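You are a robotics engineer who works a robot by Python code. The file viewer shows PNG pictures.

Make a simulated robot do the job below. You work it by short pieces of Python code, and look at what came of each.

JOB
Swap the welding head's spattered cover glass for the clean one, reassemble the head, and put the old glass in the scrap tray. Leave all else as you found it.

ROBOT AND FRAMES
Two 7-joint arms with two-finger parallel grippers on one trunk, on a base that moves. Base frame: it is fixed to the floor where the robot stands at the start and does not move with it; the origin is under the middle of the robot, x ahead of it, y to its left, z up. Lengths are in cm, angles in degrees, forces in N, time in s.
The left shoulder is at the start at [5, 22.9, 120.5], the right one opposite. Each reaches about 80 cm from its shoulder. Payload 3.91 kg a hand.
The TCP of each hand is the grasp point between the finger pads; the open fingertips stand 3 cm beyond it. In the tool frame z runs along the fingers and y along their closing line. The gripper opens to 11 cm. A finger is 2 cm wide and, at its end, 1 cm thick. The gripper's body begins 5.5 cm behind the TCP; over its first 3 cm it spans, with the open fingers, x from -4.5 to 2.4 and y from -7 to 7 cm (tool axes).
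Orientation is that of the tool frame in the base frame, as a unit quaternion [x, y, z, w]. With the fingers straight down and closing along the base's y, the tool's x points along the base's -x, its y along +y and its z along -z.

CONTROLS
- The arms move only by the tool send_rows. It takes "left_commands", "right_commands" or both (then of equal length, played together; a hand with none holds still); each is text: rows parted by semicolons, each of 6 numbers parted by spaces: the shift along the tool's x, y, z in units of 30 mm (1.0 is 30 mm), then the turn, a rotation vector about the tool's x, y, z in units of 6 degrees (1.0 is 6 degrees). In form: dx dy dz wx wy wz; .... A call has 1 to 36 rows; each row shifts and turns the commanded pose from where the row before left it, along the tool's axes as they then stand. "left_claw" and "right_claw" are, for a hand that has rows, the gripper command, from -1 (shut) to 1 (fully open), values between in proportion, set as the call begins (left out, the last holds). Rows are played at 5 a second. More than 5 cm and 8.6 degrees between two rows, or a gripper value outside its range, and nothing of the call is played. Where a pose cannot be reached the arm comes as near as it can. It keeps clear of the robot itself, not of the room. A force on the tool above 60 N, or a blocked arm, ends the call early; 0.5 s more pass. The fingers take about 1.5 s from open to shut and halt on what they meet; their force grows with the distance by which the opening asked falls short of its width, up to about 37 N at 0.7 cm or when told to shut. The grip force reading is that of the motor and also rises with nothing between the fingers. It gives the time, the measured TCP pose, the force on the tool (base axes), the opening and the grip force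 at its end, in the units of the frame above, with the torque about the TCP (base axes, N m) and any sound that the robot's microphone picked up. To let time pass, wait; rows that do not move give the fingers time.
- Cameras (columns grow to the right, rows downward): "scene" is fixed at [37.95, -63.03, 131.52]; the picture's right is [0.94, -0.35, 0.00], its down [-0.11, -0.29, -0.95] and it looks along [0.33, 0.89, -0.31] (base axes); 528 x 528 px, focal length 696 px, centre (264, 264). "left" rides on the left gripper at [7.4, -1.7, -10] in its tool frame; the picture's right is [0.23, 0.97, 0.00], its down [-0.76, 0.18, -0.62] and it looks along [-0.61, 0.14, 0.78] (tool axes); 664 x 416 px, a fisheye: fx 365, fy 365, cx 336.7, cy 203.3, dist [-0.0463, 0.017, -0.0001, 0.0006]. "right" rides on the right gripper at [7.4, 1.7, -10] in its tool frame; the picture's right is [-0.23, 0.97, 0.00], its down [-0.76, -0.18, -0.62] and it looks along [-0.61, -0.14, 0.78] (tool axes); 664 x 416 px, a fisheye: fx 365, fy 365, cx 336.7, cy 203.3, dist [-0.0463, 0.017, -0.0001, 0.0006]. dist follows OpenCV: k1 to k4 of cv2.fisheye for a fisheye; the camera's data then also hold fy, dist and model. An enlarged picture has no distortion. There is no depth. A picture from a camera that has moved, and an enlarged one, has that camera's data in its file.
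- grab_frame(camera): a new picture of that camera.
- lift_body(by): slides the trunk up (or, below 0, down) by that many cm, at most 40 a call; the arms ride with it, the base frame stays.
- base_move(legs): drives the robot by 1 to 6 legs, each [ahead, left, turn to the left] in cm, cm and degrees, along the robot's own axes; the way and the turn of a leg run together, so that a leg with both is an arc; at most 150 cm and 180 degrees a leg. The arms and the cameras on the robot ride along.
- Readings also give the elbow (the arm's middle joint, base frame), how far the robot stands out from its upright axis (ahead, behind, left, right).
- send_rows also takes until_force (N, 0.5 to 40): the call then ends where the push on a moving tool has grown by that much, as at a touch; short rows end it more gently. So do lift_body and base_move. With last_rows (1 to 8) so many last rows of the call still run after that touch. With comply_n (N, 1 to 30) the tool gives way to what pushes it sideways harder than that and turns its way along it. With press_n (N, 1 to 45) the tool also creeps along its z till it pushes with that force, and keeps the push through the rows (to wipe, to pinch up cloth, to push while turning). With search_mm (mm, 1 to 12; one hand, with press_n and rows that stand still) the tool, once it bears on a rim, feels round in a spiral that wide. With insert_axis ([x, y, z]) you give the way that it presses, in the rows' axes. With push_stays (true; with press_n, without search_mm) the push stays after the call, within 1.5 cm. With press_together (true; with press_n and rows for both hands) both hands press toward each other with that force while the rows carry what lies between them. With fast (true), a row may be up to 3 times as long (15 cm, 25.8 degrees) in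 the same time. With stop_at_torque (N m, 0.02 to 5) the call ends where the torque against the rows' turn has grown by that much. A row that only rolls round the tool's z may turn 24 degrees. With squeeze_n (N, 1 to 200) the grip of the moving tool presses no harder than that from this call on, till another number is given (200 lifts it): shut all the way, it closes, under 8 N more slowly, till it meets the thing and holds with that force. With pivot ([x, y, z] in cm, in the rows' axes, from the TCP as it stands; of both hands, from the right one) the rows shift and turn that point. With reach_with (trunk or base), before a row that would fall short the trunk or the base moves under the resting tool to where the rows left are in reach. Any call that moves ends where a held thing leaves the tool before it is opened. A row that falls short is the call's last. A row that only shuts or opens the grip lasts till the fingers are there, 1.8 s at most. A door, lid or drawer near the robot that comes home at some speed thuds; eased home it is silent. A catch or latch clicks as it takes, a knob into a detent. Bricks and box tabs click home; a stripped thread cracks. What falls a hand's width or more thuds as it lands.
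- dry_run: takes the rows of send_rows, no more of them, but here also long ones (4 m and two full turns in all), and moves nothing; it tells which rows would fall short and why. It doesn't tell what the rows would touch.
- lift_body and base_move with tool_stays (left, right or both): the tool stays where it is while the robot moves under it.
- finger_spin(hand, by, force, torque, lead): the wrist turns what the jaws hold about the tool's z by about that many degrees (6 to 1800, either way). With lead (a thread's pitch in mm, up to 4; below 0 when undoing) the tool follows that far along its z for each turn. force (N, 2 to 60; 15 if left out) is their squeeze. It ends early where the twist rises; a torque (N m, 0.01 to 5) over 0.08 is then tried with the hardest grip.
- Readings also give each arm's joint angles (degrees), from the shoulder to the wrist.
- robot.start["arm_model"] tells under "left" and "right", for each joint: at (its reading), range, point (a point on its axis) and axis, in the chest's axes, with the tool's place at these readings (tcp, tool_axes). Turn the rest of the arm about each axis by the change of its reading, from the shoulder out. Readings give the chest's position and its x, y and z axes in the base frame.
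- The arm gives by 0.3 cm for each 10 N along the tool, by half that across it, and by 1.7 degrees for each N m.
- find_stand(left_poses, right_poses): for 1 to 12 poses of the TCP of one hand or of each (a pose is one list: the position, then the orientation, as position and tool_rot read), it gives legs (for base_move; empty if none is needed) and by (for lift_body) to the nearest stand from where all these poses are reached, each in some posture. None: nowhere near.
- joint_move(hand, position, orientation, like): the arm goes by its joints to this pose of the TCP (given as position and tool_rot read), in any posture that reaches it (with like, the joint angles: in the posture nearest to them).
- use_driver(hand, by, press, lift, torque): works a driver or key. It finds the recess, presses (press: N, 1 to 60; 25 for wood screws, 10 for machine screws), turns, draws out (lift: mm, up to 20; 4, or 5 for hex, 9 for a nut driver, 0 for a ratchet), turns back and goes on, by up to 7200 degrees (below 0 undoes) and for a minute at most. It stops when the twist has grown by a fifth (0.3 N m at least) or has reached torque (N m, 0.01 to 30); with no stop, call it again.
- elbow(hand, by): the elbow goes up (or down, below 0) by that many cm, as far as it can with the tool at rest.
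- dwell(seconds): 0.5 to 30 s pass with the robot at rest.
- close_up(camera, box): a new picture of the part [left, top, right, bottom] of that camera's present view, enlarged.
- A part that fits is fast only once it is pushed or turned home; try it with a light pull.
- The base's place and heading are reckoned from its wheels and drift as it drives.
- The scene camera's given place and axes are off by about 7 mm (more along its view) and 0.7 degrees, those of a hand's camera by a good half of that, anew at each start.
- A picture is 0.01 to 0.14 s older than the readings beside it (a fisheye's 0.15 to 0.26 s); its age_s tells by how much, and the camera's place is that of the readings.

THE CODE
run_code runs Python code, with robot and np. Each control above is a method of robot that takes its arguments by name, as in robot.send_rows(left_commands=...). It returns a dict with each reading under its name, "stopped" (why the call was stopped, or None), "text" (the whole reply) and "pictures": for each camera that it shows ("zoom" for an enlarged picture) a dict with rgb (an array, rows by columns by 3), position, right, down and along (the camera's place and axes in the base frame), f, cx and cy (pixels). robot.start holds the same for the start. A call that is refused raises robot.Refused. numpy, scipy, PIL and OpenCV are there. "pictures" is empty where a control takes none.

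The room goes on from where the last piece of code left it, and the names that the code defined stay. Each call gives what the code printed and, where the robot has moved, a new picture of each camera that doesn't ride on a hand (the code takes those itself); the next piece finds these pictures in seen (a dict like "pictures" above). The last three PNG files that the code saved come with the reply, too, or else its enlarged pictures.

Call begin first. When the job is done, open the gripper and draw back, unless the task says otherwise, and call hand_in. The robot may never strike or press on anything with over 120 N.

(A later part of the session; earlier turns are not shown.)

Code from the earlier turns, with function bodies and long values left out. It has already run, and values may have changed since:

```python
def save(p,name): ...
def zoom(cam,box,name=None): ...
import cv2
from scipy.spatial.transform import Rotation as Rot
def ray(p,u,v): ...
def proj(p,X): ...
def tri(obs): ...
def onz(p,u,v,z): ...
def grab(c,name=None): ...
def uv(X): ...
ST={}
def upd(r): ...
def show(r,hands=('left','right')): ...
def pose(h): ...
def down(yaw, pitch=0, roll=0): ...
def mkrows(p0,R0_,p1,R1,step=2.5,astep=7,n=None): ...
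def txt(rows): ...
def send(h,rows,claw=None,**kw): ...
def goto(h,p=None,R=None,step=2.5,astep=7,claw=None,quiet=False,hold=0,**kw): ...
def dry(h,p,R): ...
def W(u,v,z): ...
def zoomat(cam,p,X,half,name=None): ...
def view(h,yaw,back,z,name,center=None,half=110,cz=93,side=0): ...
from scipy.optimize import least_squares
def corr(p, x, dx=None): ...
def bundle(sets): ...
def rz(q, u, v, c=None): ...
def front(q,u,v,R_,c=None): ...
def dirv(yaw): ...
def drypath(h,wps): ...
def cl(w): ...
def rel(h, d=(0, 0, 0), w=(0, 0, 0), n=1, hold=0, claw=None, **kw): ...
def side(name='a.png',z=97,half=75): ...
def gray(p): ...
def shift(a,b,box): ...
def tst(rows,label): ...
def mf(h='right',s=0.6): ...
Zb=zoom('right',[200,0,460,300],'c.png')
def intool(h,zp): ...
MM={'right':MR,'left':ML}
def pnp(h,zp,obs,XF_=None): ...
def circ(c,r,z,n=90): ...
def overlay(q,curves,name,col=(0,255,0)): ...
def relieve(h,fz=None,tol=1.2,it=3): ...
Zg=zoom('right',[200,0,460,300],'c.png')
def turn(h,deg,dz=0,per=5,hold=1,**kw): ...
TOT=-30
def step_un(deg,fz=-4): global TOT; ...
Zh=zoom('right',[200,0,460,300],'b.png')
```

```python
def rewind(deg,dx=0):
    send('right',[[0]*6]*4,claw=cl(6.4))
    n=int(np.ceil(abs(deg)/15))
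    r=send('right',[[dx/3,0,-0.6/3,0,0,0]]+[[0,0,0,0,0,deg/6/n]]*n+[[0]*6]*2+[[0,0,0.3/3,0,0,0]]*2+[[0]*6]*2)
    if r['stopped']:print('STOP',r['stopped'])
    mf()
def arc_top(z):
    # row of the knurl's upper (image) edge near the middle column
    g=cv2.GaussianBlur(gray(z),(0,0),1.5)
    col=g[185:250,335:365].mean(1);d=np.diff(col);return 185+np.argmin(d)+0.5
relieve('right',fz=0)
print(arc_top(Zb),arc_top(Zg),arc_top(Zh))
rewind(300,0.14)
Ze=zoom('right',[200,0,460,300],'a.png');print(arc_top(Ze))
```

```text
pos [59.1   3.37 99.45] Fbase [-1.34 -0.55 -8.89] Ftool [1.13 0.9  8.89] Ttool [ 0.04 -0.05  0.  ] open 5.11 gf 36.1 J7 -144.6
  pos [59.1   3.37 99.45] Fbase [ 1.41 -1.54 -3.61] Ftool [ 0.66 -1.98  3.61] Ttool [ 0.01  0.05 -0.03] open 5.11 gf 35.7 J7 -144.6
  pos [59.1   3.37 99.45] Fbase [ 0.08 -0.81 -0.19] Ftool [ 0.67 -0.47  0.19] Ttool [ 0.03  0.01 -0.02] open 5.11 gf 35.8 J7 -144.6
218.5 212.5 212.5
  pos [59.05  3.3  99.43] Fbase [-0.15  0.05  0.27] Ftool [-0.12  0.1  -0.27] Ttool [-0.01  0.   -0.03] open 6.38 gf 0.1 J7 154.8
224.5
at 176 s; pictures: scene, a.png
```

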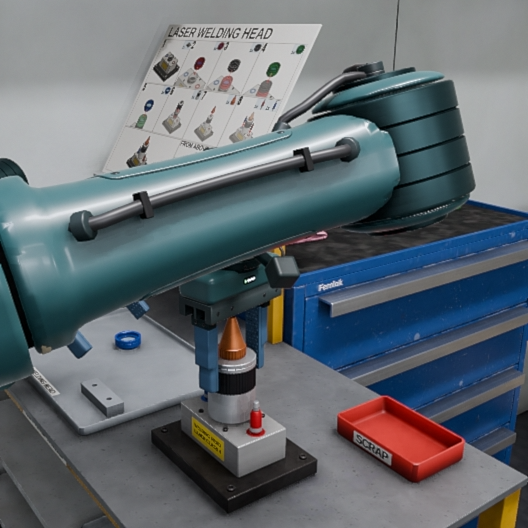

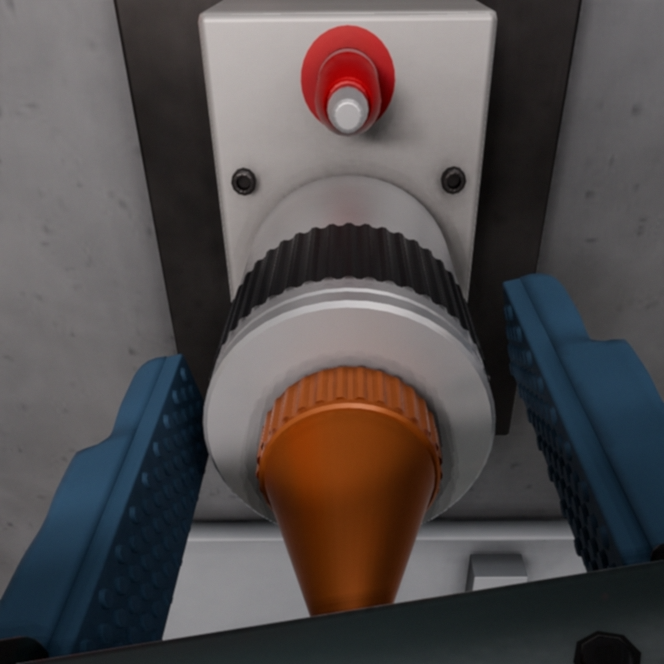

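```python
send('right',[[-0.07/3,0,0,0,0,0]]+[[0]*6]*2)
def grip_barrel():
    send('right',[[0]*6]*7,claw=-1,squeeze_n=10);relieve('right',tol=1.8,it=2)
    send('right',[[0]*6]*6,claw=-1,squeeze_n=200);relieve('right',fz=0,tol=2,it=2)
grip_barrel()
Zg2=zoom('right',[200,0,460,300]);print(arc_top(Zg2))
for i in range(10):
    F=step_un(-30,fz=-5)
    if np.linalg.norm(F)>15 or pose('right')[0][2]>99.45+0.15*(-TOT-300)/360+0.22:break
zp=side('a.png',z=94,half=45);Zh=zoom('right',[200,0,460,300],'b.png')
```

```text
pos [59.03  3.35 99.43] Fbase [0.34 0.34 0.1 ] Ftool [-0.12 -0.47 -0.1 ] Ttool [ 0.01 -0.02  0.01] open 5.18 gf 10.0 J7 154.8
  pos [59.03  3.35 99.43] Fbase [ 0.44 -0.12  0.18] Ftool [ 0.33 -0.32 -0.18] Ttool [-0.02 -0.01  0.01] open 5.16 gf 35.9 J7 154.8
221.5
-330  pos [59.06  3.26 99.49] Fbase [ 3.88  1.65 -0.38] Ftool [ 2.59 -3.33  0.4 ] Ttool [-0.03  0.01  0.01] open 5.16 gf 36.2 J7 124.8
-360  pos [59.07  3.28 99.51] Fbase [-1.51 -1.15 -5.93] Ftool [-1.55  1.14  5.92] Ttool [ 0.25  0.07 -0.06] open 5.16 gf 36.8 J7 95.0
-390  pos [59.07  3.29 99.52] Fbase [-1.09 -0.39 -5.86] Ftool [-1.14 -0.22  5.86] Ttool [-0.    0.02  0.  ] open 5.16 gf 36.8 J7 65.3
-420  pos [59.06  3.31 99.53] Fbase [-0.68  0.08 -2.39] Ftool [-0.26 -0.63  2.39] Ttool [-0.01 -0.02 -0.07] open 5.16 gf 36.7 J7 35.2
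-450  pos [58.94  3.19 99.48] Fbase [ 0.72  2.88 -5.44] Ftool [2.87 0.75 5.44] Ttool [-0.03 -0.05  0.04] open 5.16 gf 37.0 J7 5.6
-480  pos [58.92  3.19 99.49] Fbase [-0.51 -0.19 -2.84] Ftool [ 0.09 -0.53  2.84] Ttool [ 0.02 -0.01 -0.03] open 5.16 gf 36.3 J7 -24.6
-510  pos [58.91  3.17 99.5 ] Fbase [-3.21 -0.2  -2.86] Ftool [ 2.7  -1.73  2.87] Ttool [-0.01 -0.04  0.08] open 5.16 gf 36.3 J7 -54.7
-540  pos [58.9   3.16 99.51] Fbase [-1.19 -0.29 -6.06] Ftool [ 1.18 -0.29  6.06] Ttool [-0.01 -0.02 -0.02] open 5.16 gf 35.9 J7 -84.3
-570  pos [58.91  3.14 99.53] Fbase [ 1.14 -1.13 -5.86] Ftool [-0.42 -1.56  5.86] Ttool [-0.02 -0.04 -0.04] open 5.16 gf 36.7 J7 -114.3
-600  pos [59.    3.26 99.57] Fbase [ 4.43 -1.98 -3.24] Ftool [-0.46 -4.83  3.23] Ttool [-0.02  0.01  0.07] open 5.16 gf 36.6 J7 -144.1
at 201 s; pictures: scene, a.png, b.png
```

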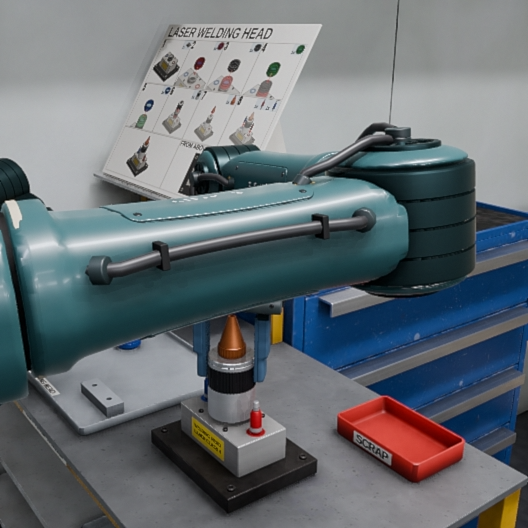

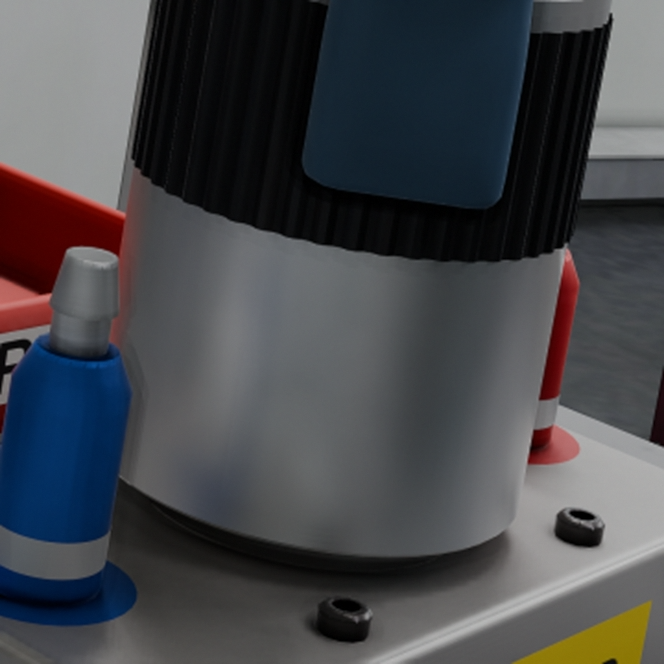

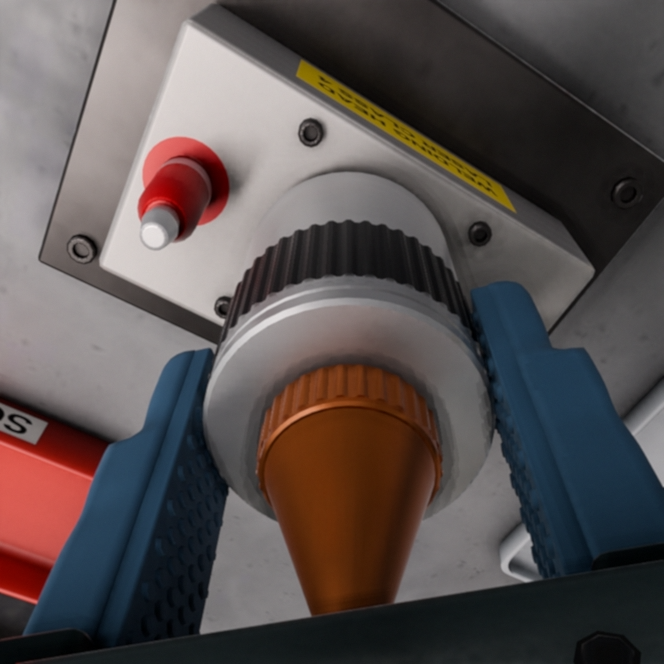

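```python
relieve('right',fz=-3,it=1)
rel('right',[0,0,0.15],hold=1);F=mf()
if F[2]<-5:
    relieve('right',fz=0)
    rewind(300,0.0)
    for i in range(3):
        a_=arc_top(zoom('right',[200,0,460,300]));print(a_)
        if abs(a_-220.5)<=2:break
        send('right',[[-(a_-220.5)/47/3,0,0,0,0,0]]+[[0]*6]*2)
    grip_barrel()
    Zg2=zoom('right',[200,0,460,300]);print(arc_top(Zg2));zg=pose('right')[0][2];T0=TOT
    for i in range(10):
        F=step_un(-30,fz=-6)
        if np.linalg.norm(F)>15 or pose('right')[0][2]>zg+0.15*(T0-TOT)/360+0.22:break
zp=side('a.png',z=94,half=45);Zh=zoom('right',[200,0,460,300],'b.png')
```

```text
pos [59.    3.26 99.57] Fbase [ 4.02 -2.35 -3.34] Ftool [ 0.07 -4.66  3.34] Ttool [0.01 0.   0.07] open 5.16 gf 36.1 J7 -144.1
  pos [59.    3.26 99.57] Fbase [ 0.29 -0.81 -3.1 ] Ftool [ 0.56 -0.65  3.1 ] Ttool [-0.01 -0.01  0.04] open 5.16 gf 36.7 J7 -144.3
  pos [59.    3.26 99.57] Fbase [-0.85  0.04 -8.48] Ftool [0.36 0.77 8.48] Ttool [ 0.   -0.04  0.03] open 5.16 gf 36.4 J7 -144.3
  pos [59.    3.26 99.57] Fbase [-1.15 -0.53 -9.22] Ftool [1.   0.75 9.22] Ttool [ 0.   -0.01 -0.01] open 5.16 gf 36.5 J7 -144.3
  pos [59.    3.25 99.57] Fbase [ 0.22  2.04 -1.22] Ftool [-1.89  0.81  1.22] Ttool [-0.01  0.06  0.02] open 5.16 gf 36.5 J7 -144.3
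  pos [59.    3.26 99.57] Fbase [ 0.35  0.54 -0.02] Ftool [-0.64 -0.04  0.02] Ttool [ 0.   -0.   -0.02] open 5.16 gf 36.5 J7 -144.4
  pos [59.03  3.26 99.54] Fbase [ 0.23 -0.15  0.13] Ftool [ 0.25 -0.12 -0.13] Ttool [ 0.    0.01 -0.  ] open 6.43 gf 0.1 J7 154.6
221.5
  pos [59.03  3.27 99.54] Fbase [0.4  0.27 0.53] Ftool [-0.03 -0.48 -0.53] Ttool [0.05 0.01 0.  ] open 5.21 gf 9.6 J7 154.6
  pos [59.03  3.26 99.54] Fbase [ 0.16 -0.14 -0.14] Ftool [ 0.2  -0.07  0.14] Ttool [0.04 0.01 0.01] open 5.18 gf 36.0 J7 154.5
221.5
-630  pos [59.04  3.27 99.55] Fbase [ 0.44  3.26 -2.77] Ftool [-1.22 -3.06  2.77] Ttool [-0.01  0.03  0.03] open 5.18 gf 35.7 J7 124.9
-660  pos [59.04  3.29 99.57] Fbase [-1.21 -0.21 -3.8 ] Ftool [-1.21  0.19  3.8 ] Ttool [ 0.05  0.02 -0.05] open 5.18 gf 36.1 J7 94.8
-690  pos [59.04  3.3  99.58] Fbase [-0.01 -3.78 -5.58] Ftool [-1.96  3.24  5.58] Ttool [0.02 0.03 0.01] open 5.18 gf 36.9 J7 65.2
-720  pos [59.03  3.3  99.59] Fbase [-1.45  3.95 -6.69] Ftool [ 2.71 -3.18  6.71] Ttool [-0.06  0.01  0.06] open 5.18 gf 36.1 J7 35.3
-750  pos [59.02  3.31 99.6 ] Fbase [-0.98 -0.63 -3.19] Ftool [-0.62 -0.98  3.19] Ttool [ 0.01  0.03 -0.05] open 5.18 gf 36.4 J7 5.3
-780  pos [59.01  3.31 99.62] Fbase [-0.91 -0.24 -3.62] Ftool [ 0.26 -0.91  3.62] Ttool [-0.05 -0.02 -0.02] open 5.18 gf 36.2 J7 -24.6
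-810  pos [58.97  3.25 99.56] Fbase [-1.62 -0.42 -6.41] Ftool [ 1.19 -1.15  6.42] Ttool [-0.04  0.   -0.03] open 5.18 gf 36.8 J7 -54.6
-840  pos [58.96  3.24 99.57] Fbase [ 2.94 -2.08 -6.05] Ftool [-2.91 -2.09  6.06] Ttool [-0.04  0.03  0.06] open 5.18 gf 36.0 J7 -84.2
-870  pos [58.97  3.23 99.58] Fbase [-1.01 -3.61 -6.1 ] Ftool [ 2.72 -2.57  6.1 ] Ttool [-0.04 -0.06  0.05] open 5.18 gf 35.7 J7 -114.7
-900  pos [58.97  3.21 99.6 ] Fbase [ 3.21  0.88 -4.26] Ftool [-2.34 -2.36  4.26] Ttool [-0.    0.04  0.01] open 5.18 gf 36.2 J7 -144.2
at 238 s; pictures: scene, a.png, b.png
```

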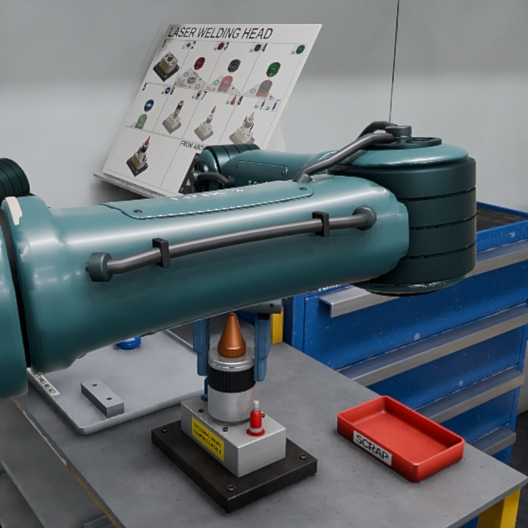

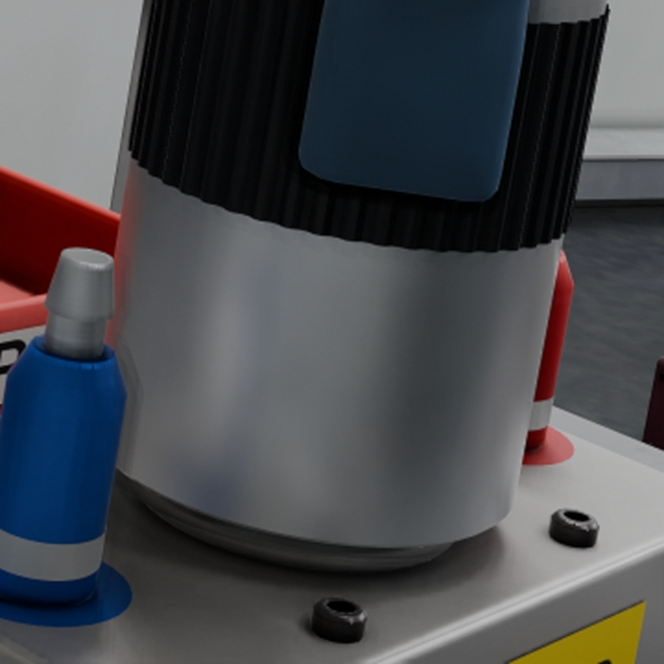

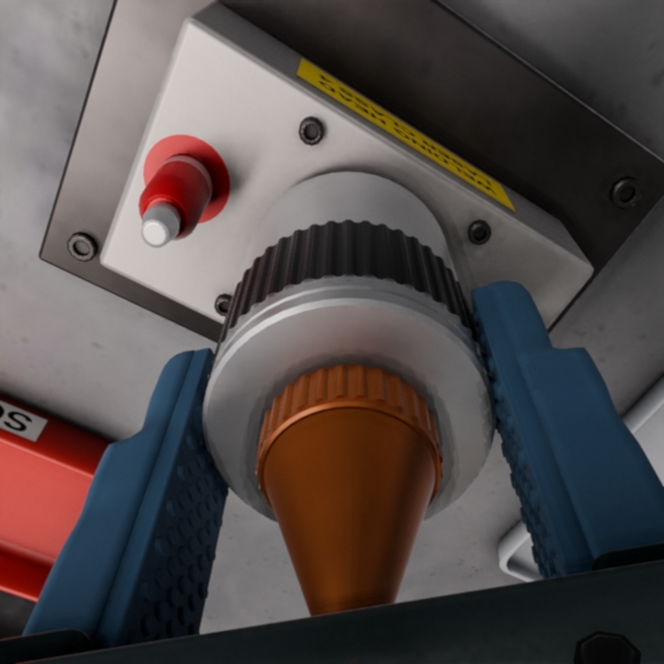

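```python
def stroke():
    relieve('right',fz=-3,it=1)
    rel('right',[0,0,0.15],hold=1);F=mf()
    if F[2]>-5: print('maybe free');return
    relieve('right',fz=0)
    rewind(300,0.0)
    for i in range(3):
        a_=arc_top(zoom('right',[200,0,460,300]));print(a_)
        if abs(a_-221)<=2:break
        send('right',[[-(a_-221)/47/3,0,0,0,0,0]]+[[0]*6]*2)
    grip_barrel()
    global Zg2,zg,T0
    Zg2=zoom('right',[200,0,460,300]);print(arc_top(Zg2));zg=pose('right')[0][2];T0=TOT
    for i in range(10):
        F=step_un(-30,fz=-6)
        if np.linalg.norm(F)>15 or pose('right')[0][2]>zg+0.15*(T0-TOT)/360+0.22:break
stroke()
zp=side('a.png',z=94,half=45);Zh=zoom('right',[200,0,460,300],'b.png')
```

```text
pos [58.97  3.21 99.6 ] Fbase [ 3.36  0.62 -4.13] Ftool [-2.19 -2.62  4.13] Ttool [0.01 0.05 0.07] open 5.18 gf 36.7 J7 -144.2
  pos [58.98  3.21 99.6 ] Fbase [ 1.59  1.93 -3.65] Ftool [-2.47 -0.43  3.65] Ttool [ 0.04  0.01 -0.07] open 5.18 gf 36.7 J7 -144.3
  pos [58.98  3.21 99.6 ] Fbase [-0.55  0.12 -6.2 ] Ftool [0.15 0.53 6.2 ] Ttool [ 0.02 -0.05 -0.05] open 5.18 gf 36.3 J7 -144.2
  pos [58.98  3.21 99.6 ] Fbase [-1.39 -0.31 -6.65] Ftool [0.93 1.06 6.65] Ttool [ 0.01 -0.02 -0.02] open 5.18 gf 36.1 J7 -144.2
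  pos [58.98  3.22 99.6 ] Fbase [-1.04 -0.26 -3.88] Ftool [0.73 0.78 3.88] Ttool [ 0.02  0.01 -0.04] open 5.18 gf 36.2 J7 -144.2
  pos [58.98  3.21 99.6 ] Fbase [ 0.26  3.   -1.03] Ftool [-2.74  1.24  1.03] Ttool [-0.03  0.04 -0.  ] open 5.18 gf 35.9 J7 -144.2
  pos [58.98  3.21 99.6 ] Fbase [ 0.57  2.68 -0.67] Ftool [-2.62  0.82  0.67] Ttool [ 0.01  0.02 -0.07] open 5.18 gf 35.9 J7 -144.2
  pos [58.91  3.2  99.53] Fbase [ 0.24 -0.17  0.27] Ftool [ 0.27 -0.12 -0.27] Ttool [-0.03  0.02 -0.01] open 6.34 gf 0.1 J7 154.3
221.5
  pos [58.95  3.22 99.52] Fbase [ 1.08  0.98 -0.1 ] Ftool [-0.29 -1.43  0.1 ] Ttool [ 0.   -0.02  0.03] open 5.13 gf 8.7 J7 154.3
  pos [58.95  3.22 99.52] Fbase [ 0.1  -0.46  0.13] Ftool [ 0.45  0.15 -0.13] Ttool [ 0.04 -0.    0.04] open 5.11 gf 36.0 J7 154.3
221.5
-930  pos [58.95  3.22 99.54] Fbase [ 2.33 -1.12 -5.45] Ftool [ 2.58 -0.16  5.45] Ttool [0.   0.01 0.01] open 5.11 gf 36.3 J7 124.8
-960  pos [59.01  3.23 99.61] Fbase [-0.82 -0.3  -5.74] Ftool [-0.82  0.3   5.74] Ttool [ 0.   -0.01 -0.07] open 5.11 gf 36.7 J7 94.8
-990  pos [59.    3.23 99.63] Fbase [-0.46 -0.08 -5.69] Ftool [-0.45 -0.17  5.69] Ttool [ 0.19 -0.1  -0.03] open 5.11 gf 36.3 J7 65.1
-1020  pos [59.01  3.23 99.64] Fbase [-2.99  3.45 -9.09] Ftool [ 1.53 -4.28  9.1 ] Ttool [0.   0.01 0.04] open 5.11 gf 36.1 J7 35.2
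-1050  pos [59.    3.23 99.65] Fbase [ 1.16 -1.25 -5.7 ] Ftool [-1.26  1.15  5.7 ] Ttool [-0.04  0.01 -0.03] open 5.11 gf 36.4 J7 5.2
-1080  pos [59.06  3.25 99.86] Fbase [ 0.09 -0.39 -2.29] Ftool [-0.39 -0.12  2.29] Ttool [-0.06  0.   -0.02] open 5.11 gf 36.7 J7 -24.7
at 269 s; pictures: scene, a.png, b.png
```

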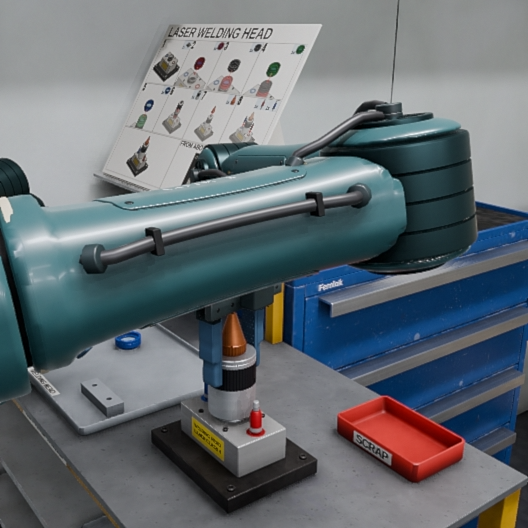

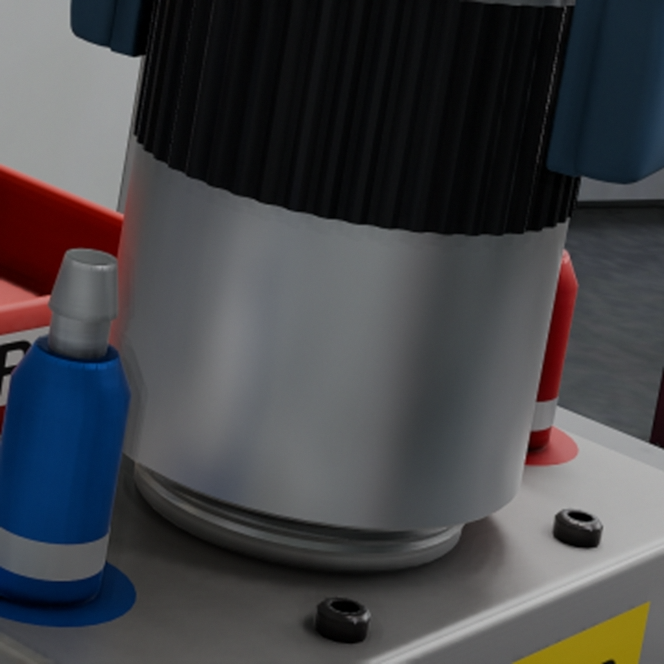

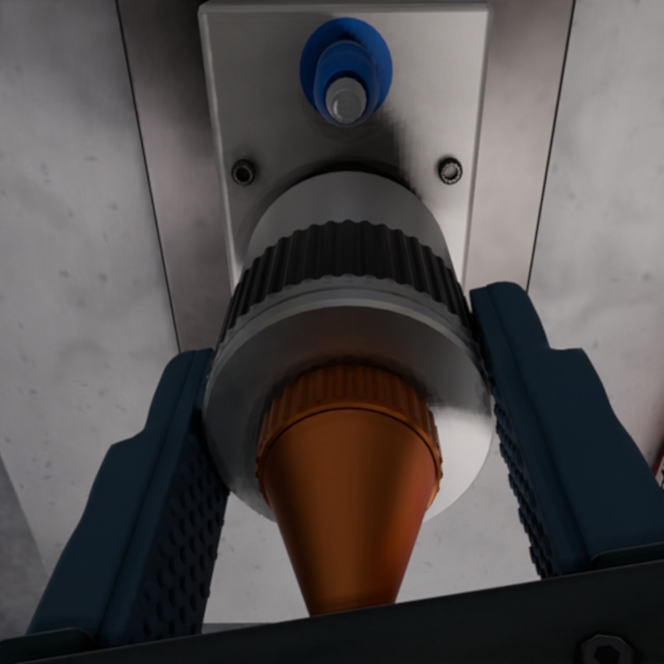

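```python
BXY=np.array([59.0,3.23]);BR=pose('right')[1];print(ST['right_tool_rot'])
REF=[]
def keep():
    REF.append(dict(p=pose('right'),img=zoom('right',[200,0,460,300]),side=side(None or 's.png',z=97,half=75)))
keep()
for dz in [0.6,1.0,1.5]:
    p=pose('right')[0];d=np.array([*(0.5*(BXY-p[:2])),dz])
    r=rel('right',d,n=int(np.ceil(dz/0.25)),hold=1,until_force=4)
    if r['stopped']:print(r['stopped']);break
    mf();keep()
side('a.png',z=96,half=60);save(REF[-1]['img'],'b.png')
```

```text
[0.495, 0.869, 0.0, -0.001]
  pos [ 59.07   3.04 100.66] Fbase [1.24 1.79 2.15] Ftool [ 0.91  1.98 -2.15] Ttool [-0.1   0.05 -0.02] open 5.07 gf 35.9 J7 -24.7
stopped in row 3 (right hand): the force on the tool changed by as much as was asked; the commanded pose now lies on the row's line, as far along as the tool got
at 272 s; pictures: scene, s.png, a.png, b.png
```

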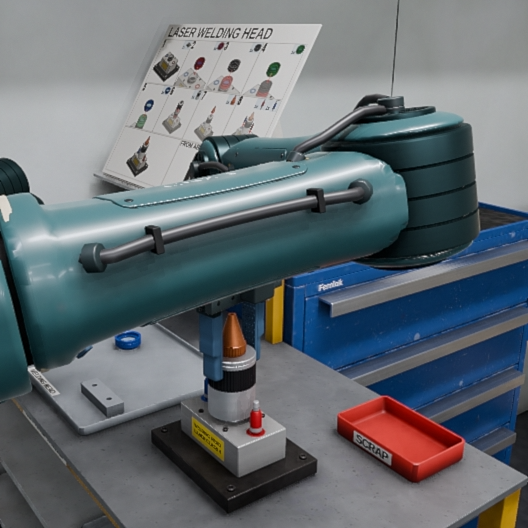

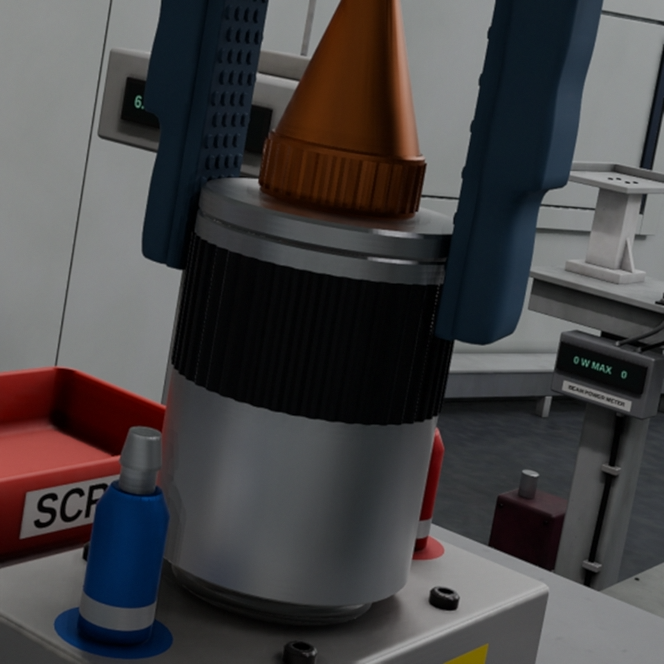

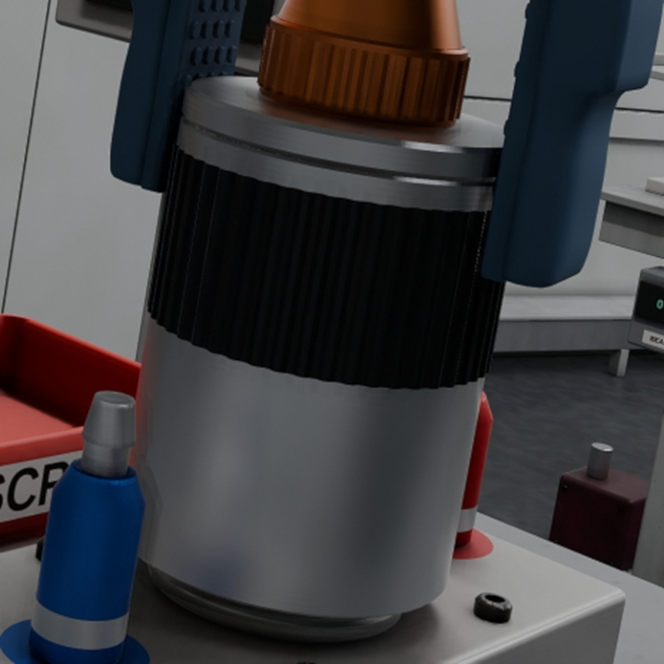

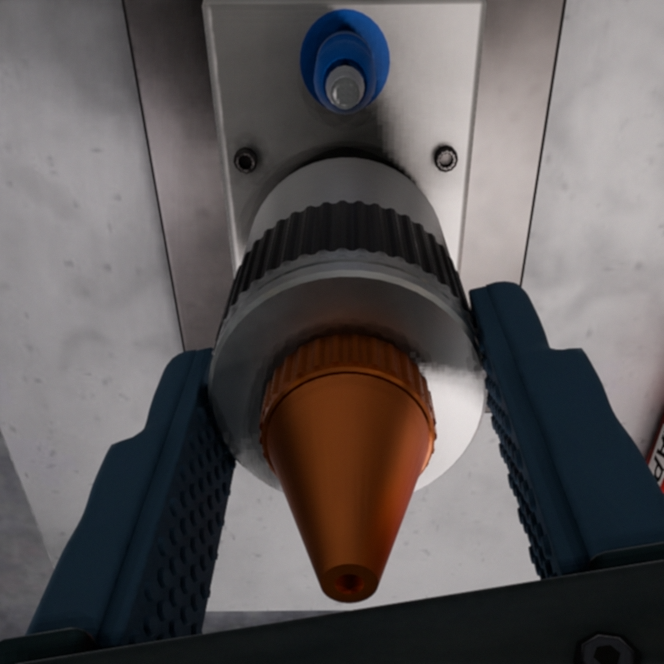

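```python
print(r['text'])
mf();mf(s=2)
side('a.png',z=97.5,half=45);zoom('right',[200,0,460,300],'b.png');zoom('scene',[180,280,280,420],'c.png')
```

```text
time: 271.7
left_position: [46.63, 14.2, 101.11]
left_tool_rot: [0.325, 0.864, -0.134, 0.361]
left_contact_force: [-0.6, -0.1, 0.9]
left_wrist_torque: [-0.01, 0.0, 0.02]
left_opening: 10.97
left_grasp_force: 0.0
left_joint angles: [113.0, 73.3, -129.0, 139.2, -105.8, 29.1, -170.4]
left_elbow: [14.59, 42.81, 123.04]
right_position: [59.07, 3.04, 100.66]
right_tool_rot: [0.495, 0.869, 0.001, -0.001]
right_contact_force: [3.0, -2.0, -0.5]
right_wrist_torque: [0.06, -0.07, 0.04]
right_opening: 5.07
right_grasp_force: 35.8
right_joint angles: [97.2, 13.1, -99.6, 91.3, -83.2, 81.8, -24.7]
right_elbow: [60.31, -26.76, 123.36]
right joints allow a turn about the tool's z of: [200.0, -140.0]
trunk travel left (down, up): [-42.0, 8.3]
robot x, y, heading: [17.59, -12.07, 18.6]
stands out: [50.0, 29.5, 58.7, 33.9]
chest position: [17.45, -11.6, 120.01]
chest axes: [[0.9461, 0.3239, -0.0003], [-0.3239, 0.9461, 0.0002], [0.0003, -0.0001, 1.0]]
stopped in row 3 (right hand): the force on the tool changed by as much as was asked; the commanded pose now lies on the row's line, as far along as the tool got
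  pos [ 59.07   3.04 100.66] Fbase [ 2.27 -1.1  -0.18] Ftool [-2.1   1.39  0.18] Ttool [-0.08  0.05  0.  ] open 5.07 gf 36.0 J7 -24.7
  pos [ 59.07   3.05 100.66] Fbase [ 2.56 -1.26 -0.04] Ftool [-2.39  1.56  0.04] Ttool [-0.07  0.05 -0.01] open 5.07 gf 36.3 J7 -24.7
at 274 s; pictures: scene, a.png, b.png, c.png
```

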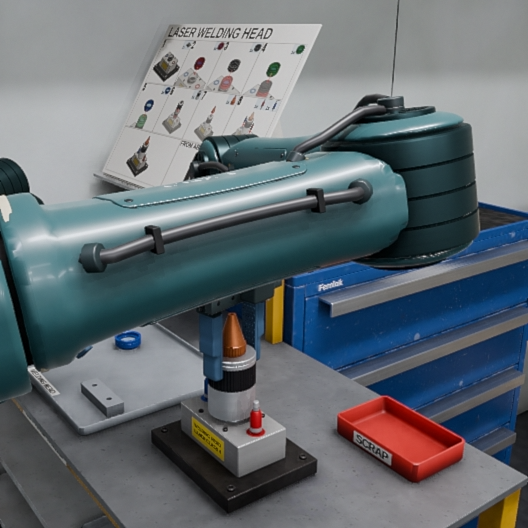

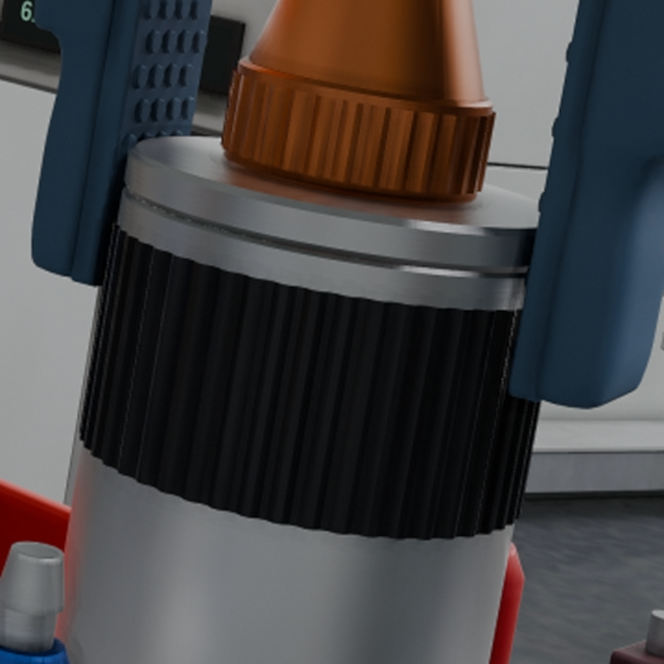

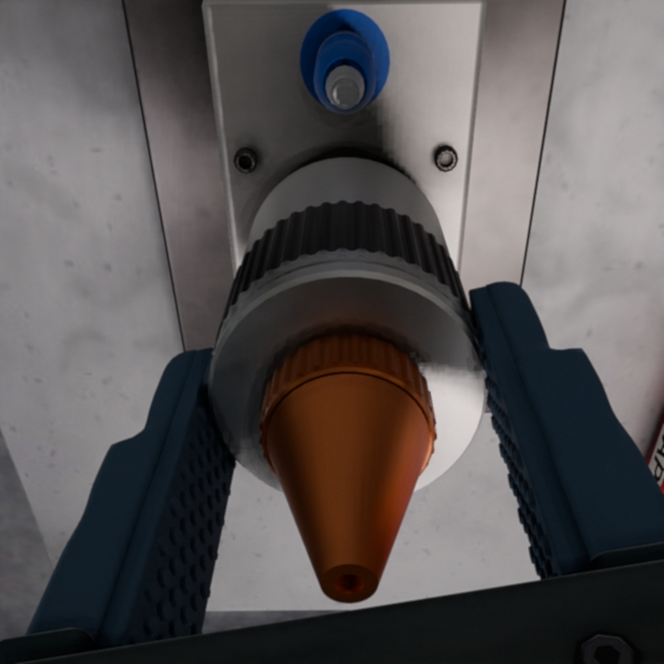

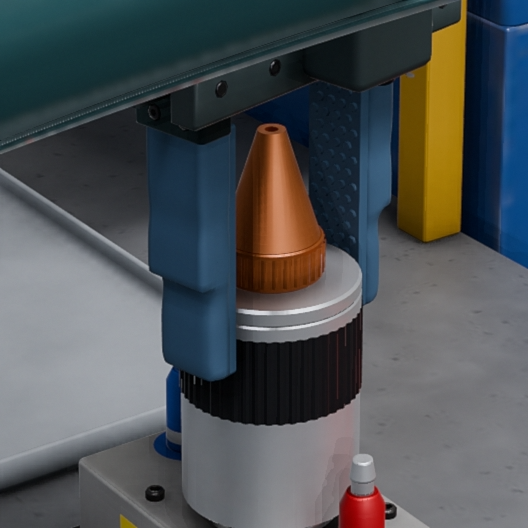

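```python
relieve('right',fz=0,it=2)
send('right',[[0]*6]*4,claw=cl(6.2));mf()
p=pose('right')[0]
r=rel('right',[*(BXY-p[:2]),99.15-p[2]],n=5,hold=2,until_force=4);print(r['stopped']);mf()
z_=zoom('right',[200,0,460,300],'b.png');print(arc_top(z_));zoom('scene',[180,280,280,420],'c.png');side('a.png',z=97,half=70)
```

```text
pos [ 59.07   3.05 100.66] Fbase [ 2.47 -1.07 -0.3 ] Ftool [-2.18  1.58  0.3 ] Ttool [-0.07  0.03 -0.  ] open 5.07 gf 35.9 J7 -24.7
  pos [ 59.07   3.05 100.66] Fbase [ 0.15 -0.66  0.09] Ftool [-0.64 -0.21 -0.09] Ttool [-0.09  0.02  0.03] open 5.07 gf 35.7 J7 -24.7
  pos [ 59.07   3.05 100.66] Fbase [-0.21 -0.14  0.14] Ftool [-0.01 -0.25 -0.14] Ttool [-0.01  0.   -0.  ] open 6.19 gf 0.0 J7 -24.7
None
  pos [58.87  3.36 99.19] Fbase [0.07 0.18 0.01] Ftool [ 0.12  0.15 -0.01] Ttool [0.   0.01 0.04] open 6.19 gf 0.0 J7 -24.4
240.5
at 280 s; pictures: scene, b.png, c.png, a.png
```

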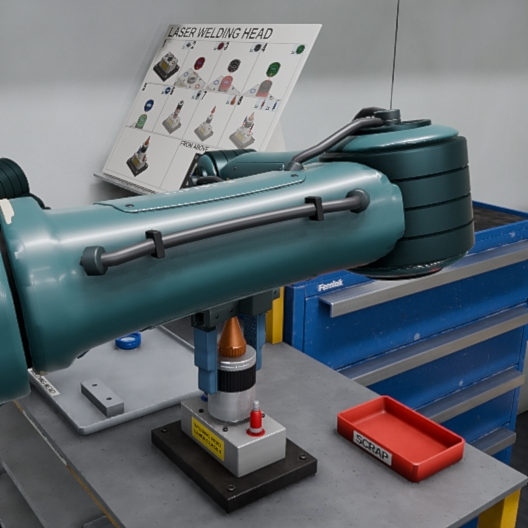

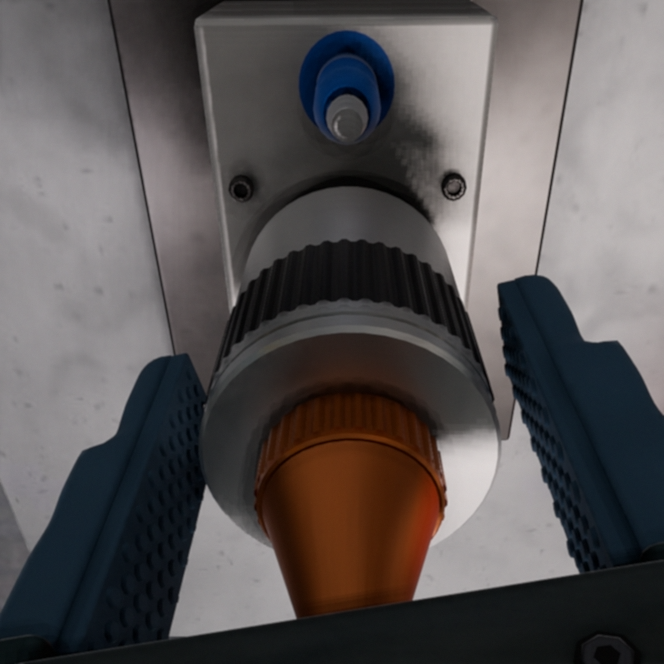

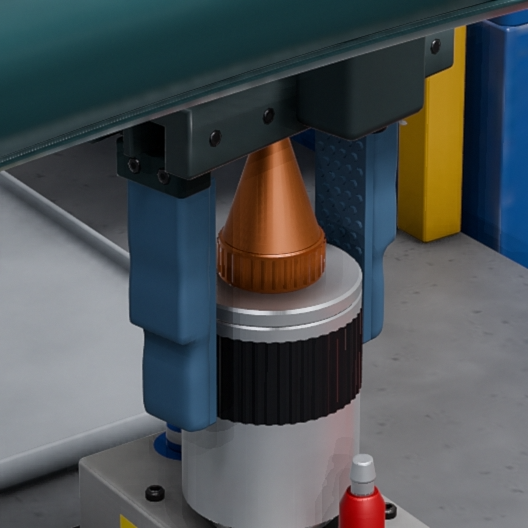

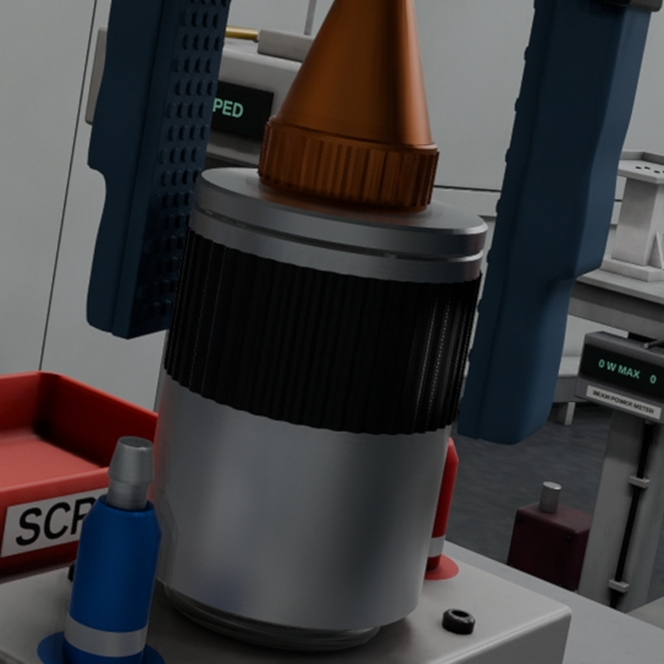

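```python
send('right',[[-0.16/3,0,0,0,0,0]]+[[0]*6]*2)
print(arc_top(zoom('right',[200,0,460,300])))
send('right',[[0]*6]*7,claw=-1,squeeze_n=10);relieve('right',tol=1.8,it=2)
send('right',[[0]*6]*5,claw=-1,squeeze_n=18);relieve('right',fz=0,tol=1.5,it=2)
ZG=zoom('right',[200,0,460,300]);print(arc_top(ZG));ZB0=pose('right')[0][2]
for i in range(4):
    r=rel('right',[0,0,0.12],hold=1);F=mf()
    z_=zoom('right',[200,0,460,300],'b.png');print('   slip',shift(ZG,z_,(270,380,440,590)))
    if F[2]<-7:break
side('a.png',z=96,half=60)
```

```text
232.5
  pos [59.08  3.28 99.18] Fbase [-3.11 -1.71  0.12] Ftool [ 0.12 -3.55 -0.12] Ttool [-0.02 -0.02 -0.01] open 5.09 gf 11.4 J7 -24.7
  pos [59.08  3.27 99.18] Fbase [-0.12 -0.25  0.18] Ftool [-0.15 -0.23 -0.18] Ttool [ 0.01 -0.01 -0.01] open 5.09 gf 11.4 J7 -24.6
  pos [59.08  3.27 99.18] Fbase [ 0.09  0.1  -0.38] Ftool [0.04 0.13 0.38] Ttool [-0.02  0.03 -0.02] open 5.09 gf 18.4 J7 -24.6
230.5
  pos [59.08  3.27 99.18] Fbase [ 0.1  -0.23 -0.22] Ftool [-0.25 -0.03  0.22] Ttool [ 0.01  0.01 -0.02] open 5.09 gf 18.0 J7 -24.6
   slip [0.01 0.01]
  pos [59.08  3.27 99.18] Fbase [ 3.23  2.47 -2.68] Ftool [0.46 4.04 2.68] Ttool [ 0.04 -0.03 -0.05] open 5.09 gf 18.5 J7 -24.5
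   slip [ 0.05 -0.  ]
  pos [59.08  3.27 99.18] Fbase [ 3.35  2.38 -4.67] Ftool [0.32 4.09 4.67] Ttool [-0.01 -0.02 -0.01] open 5.09 gf 18.5 J7 -24.5
   slip [ 0.05 -0.01]
  pos [58.78  3.17 99.35] Fbase [ 1.17  0.11 -2.5 ] Ftool [-0.5   1.06  2.5 ] Ttool [-0.04  0.   -0.02] open 5.09 gf 17.8 J7 -24.4
   slip [ 0.11 -0.19]
at 291 s; pictures: scene, b.png, a.png
```

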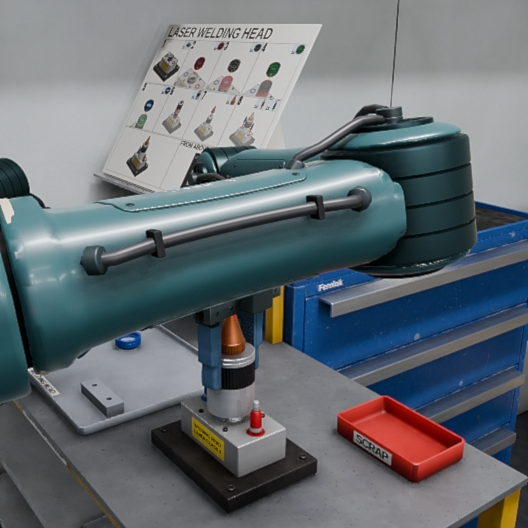

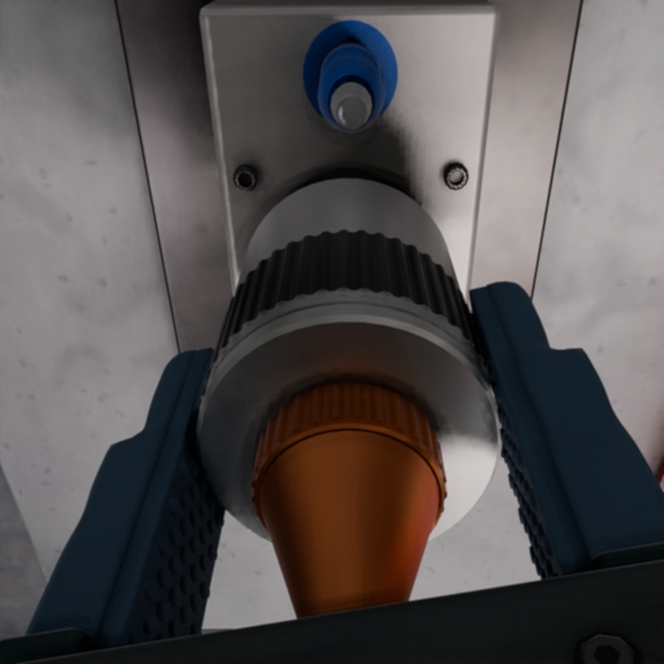

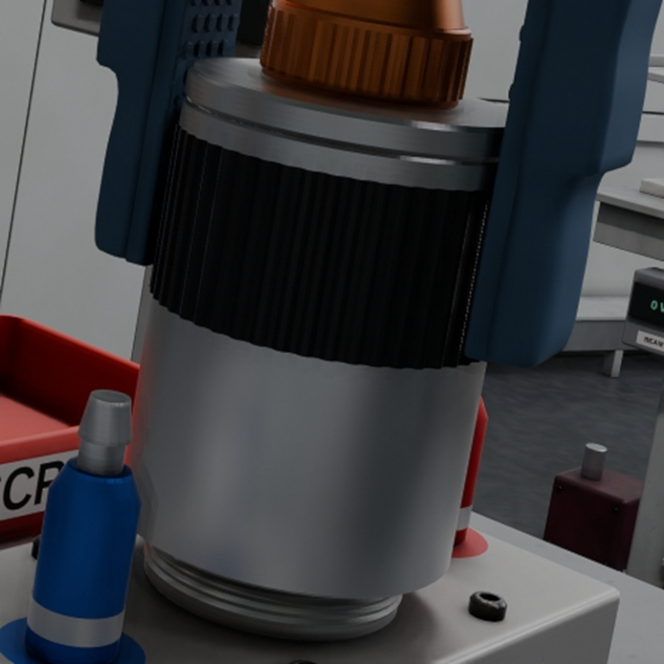

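```python
def toolcam(h,zp):
    # camera in the tool frame (fixed), with this picture's intrinsics
    q=dict(zp);q.update(TC[h]);return q
TC={}
for h,zp in [('right',zoom('right',[200,0,460,300])),('left',zoom('left',[200,0,460,300]))]:
    q=corr(intool(h,zp),MM[h]);TC[h]={k:q[k] for k in['position','right','down','along']};print(h,TC[h])
def worldcam(h,zp,P,R):
    q=dict(zp);q['position']=P+R.apply(TC[h]['position'])
    for k in['right','down','along']:q[k]=R.apply(TC[h][k])
    return q
def match(ref,qref,X,cur,qcur,half=16,srch=22):
    # warp the reference patch (on the level plane through X) to the current view, and find it
    c=proj(qcur,X)[0];ci=np.round(c).astype(int);H,Wd=cur['rgb'].shape[:2]
    if min(ci[0],ci[1],Wd-ci[0],H-ci[1])<half+4:return None
    pts=np.array([X+[dx,dy,0] for dx,dy in[(-.5,-.5),(.5,-.5),(.5,.5),(-.5,.5)]])
    Hm=cv2.getPerspectiveTransform(proj(qref,pts).astype(np.float32),proj(qcur,pts).astype(np.float32))
    wp=cv2.warpPerspective(gray(ref),Hm,(Wd,H),flags=cv2.INTER_CUBIC,borderMode=cv2.BORDER_REPLICATE)
    T=wp[ci[1]-half:ci[1]+half+1,ci[0]-half:ci[0]+half+1]
    G=cv2.copyMakeBorder(gray(cur),60,60,60,60,cv2.BORDER_REPLICATE)
    S=G[60+ci[1]-half-srch:60+ci[1]+half+srch+1,60+ci[0]-half-srch:60+ci[0]+half+srch+1]
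    m=cv2.matchTemplate(S,T,cv2.TM_CCOEFF_NORMED);j,i=np.unravel_index(np.argmax(m),m.shape)
    if m[j,i]<0.55 or i in(0,m.shape[1]-1) or j in(0,m.shape[0]-1):return None
    sub=lambda a,b,c_:0.5*(a-c_)/(a-2*b+c_)
    return c+[i-srch+sub(*m[j,i-1:i+2]),j-srch+sub(*m[j-1:j+2,i])],m[j,i]
class Tracker:
    def __init__(s,h,ref,P,R,feats):
        s.h=h;s.ref=ref;s.P=np.array(P);s.R=R;s.q=worldcam(h,ref,s.P,R)
        s.X={n:onz(s.q,u,v,z) for n,(u,v,z) in feats.items()}
    def locate(s,cur,Pg=None,R=None,verbose=False):
        Pg=pose(s.h)[0] if Pg is None else Pg;R=s.R if R is None else R
        q=worldcam(s.h,cur,Pg,R);o={}
        for n,X in s.X.items():
            m=match(s.ref,s.q,X,cur,q)
            if m is not None:o[n]=m[0]
        def res(x):
            Rr=Rot.from_rotvec(x[3:])*R;q=worldcam(s.h,cur,Pg+x[:3],Rr)
            return np.concatenate([x[:3]/np.array([0.5,0.5,0.12]),x[3:]/np.radians([0.1,0.1,0.3])]+[(proj(q,s.X[n])[0]-w)/0.5 for n,w in o.items()])
        r=least_squares(res,np.zeros(6),loss='soft_l1')
        s.Rl=Rot.from_rotvec(r.x[3:])*R;s.n=len(o)
        if verbose:print('   trk',list(o),'res',r.fun[6:]*0.5,'rot',np.degrees(r.x[3:]))
        return Pg+r.x[:3]
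save(ZG,'a.png')
```

```text
right {'position': array([ 7.09,  1.97, -9.95]), 'right': array([-0.23,  0.97, -0.  ]), 'down': array([-0.76, -0.18, -0.63]), 'along': array([-0.61, -0.15,  0.78])}
left {'position': array([  7.04,  -1.86, -10.28]), 'right': array([ 0.23,  0.97, -0.  ]), 'down': array([-0.76,  0.18, -0.63]), 'along': array([-0.61,  0.15,  0.78])}
at 291 s; pictures: a.png
```

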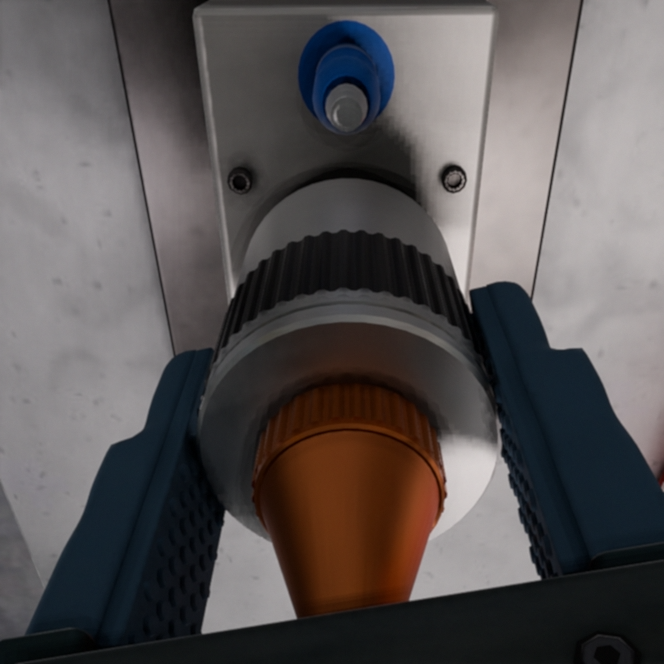

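```python
PB=np.array([59.02,3.25,99.18]);RB=BR
TB=Tracker('right',ZG,PB,RB,{'B2':(240,180,92.1),'B3':(454,178,92.1),'blue':(346,118,95.57)})
BOXR=[200,0,460,300]
def rstate(verbose=True):
    F=mf(s=0.5);z_=zoom('right',BOXR);P=TB.locate(z_,verbose=verbose)
    sl=shift(ZG,z_,(270,380,440,590));print('   off',P-PB,'slip',sl)
    return P,F,sl,z_
P,F,sl,z_=rstate()
for dz in [0.3,0.5,0.7,0.8,1.0]:
    r=rel('right',[*(0.8*(PB-P)[:2]),dz],n=int(np.ceil(dz/0.2)),hold=1,until_force=5)
    if r['stopped']:print(r['stopped'])
    P,F,sl,z_=rstate()
    if r['stopped'] or sl is None or np.abs(sl).max()>3:break
save(z_,'b.png');side('a.png',z=96,half=60)
```

```text
pos [58.78  3.17 99.35] Fbase [ 0.93 -0.32 -2.91] Ftool [-0.75  0.64  2.91] Ttool [-0.02 -0.1  -0.01] open 5.09 gf 17.7 J7 -24.4
   trk ['B2', 'B3', 'blue'] res [-0.06  0.03  0.14  0.1  -0.06 -0.08] rot [-0.01 -0.01 -0.01]
   off [-0.1  0.   0.3] slip [ 0.11 -0.21]
  pos [58.81  3.2  99.8 ] Fbase [ 0.3  -0.05 -2.44] Ftool [-0.2   0.23  2.44] Ttool [0.02 0.01 0.02] open 5.09 gf 18.6 J7 -24.5
   trk ['B2', 'B3', 'blue'] res [ 0.03  0.03 -0.06  0.01  0.03 -0.03] rot [-0.01  0.   -0.01]
   off [-0.1   0.02  0.6 ] slip [ 0.16 -0.29]
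  pos [ 58.96   3.11 100.31] Fbase [-0.22 -0.3  -2.49] Ftool [-0.15 -0.34  2.49] Ttool [-0.02 -0.04  0.02] open 5.09 gf 18.1 J7 -24.8
   trk ['B2', 'B3', 'blue'] res [-0.02  0.1   0.06  0.14 -0.03 -0.18] rot [-0.02 -0.01 -0.01]
   off [ 0.05 -0.05  1.21] slip [ 0.39 -0.3 ]
  pos [ 58.97   3.28 100.88] Fbase [-0.22  0.23 -2.44] Ftool [ 0.31 -0.07  2.44] Ttool [-0.02  0.03 -0.03] open 5.09 gf 18.1 J7 -24.7
   trk ['B2', 'B3', 'blue'] res [ 0.    0.11  0.15  0.25 -0.12 -0.27] rot [-0.03 -0.03  0.  ]
   off [-0.03  0.03  1.87] slip [ 0.51 -0.07]
  pos [ 59.22   3.11 101.71] Fbase [-0.35  0.01 -2.63] Ftool [ 0.19 -0.3   2.63] Ttool [0.   0.   0.03] open 5.09 gf 18.1 J7 -25.1
   trk ['B2', 'B3', 'blue'] res [-0.01  0.16  0.11  0.29 -0.08 -0.38] rot [-0.04 -0.02 -0.01]
   off [0.09 0.   2.71] slip [0.52 0.14]
  pos [ 59.01   3.25 102.75] Fbase [-0.11 -0.45 -2.28] Ftool [-0.33 -0.32  2.28] Ttool [ 0.01  0.05 -0.02] open 5.09 gf 18.2 J7 -25.1
   trk ['B2', 'B3', 'blue'] res [-0.1   0.09  0.14  0.21 -0.03 -0.21] rot [-0.02 -0.01 -0.05]
   off [0.06 0.06 3.74] slip [ 0.44 -1.69]
at 300 s; pictures: scene, b.png, a.png
```

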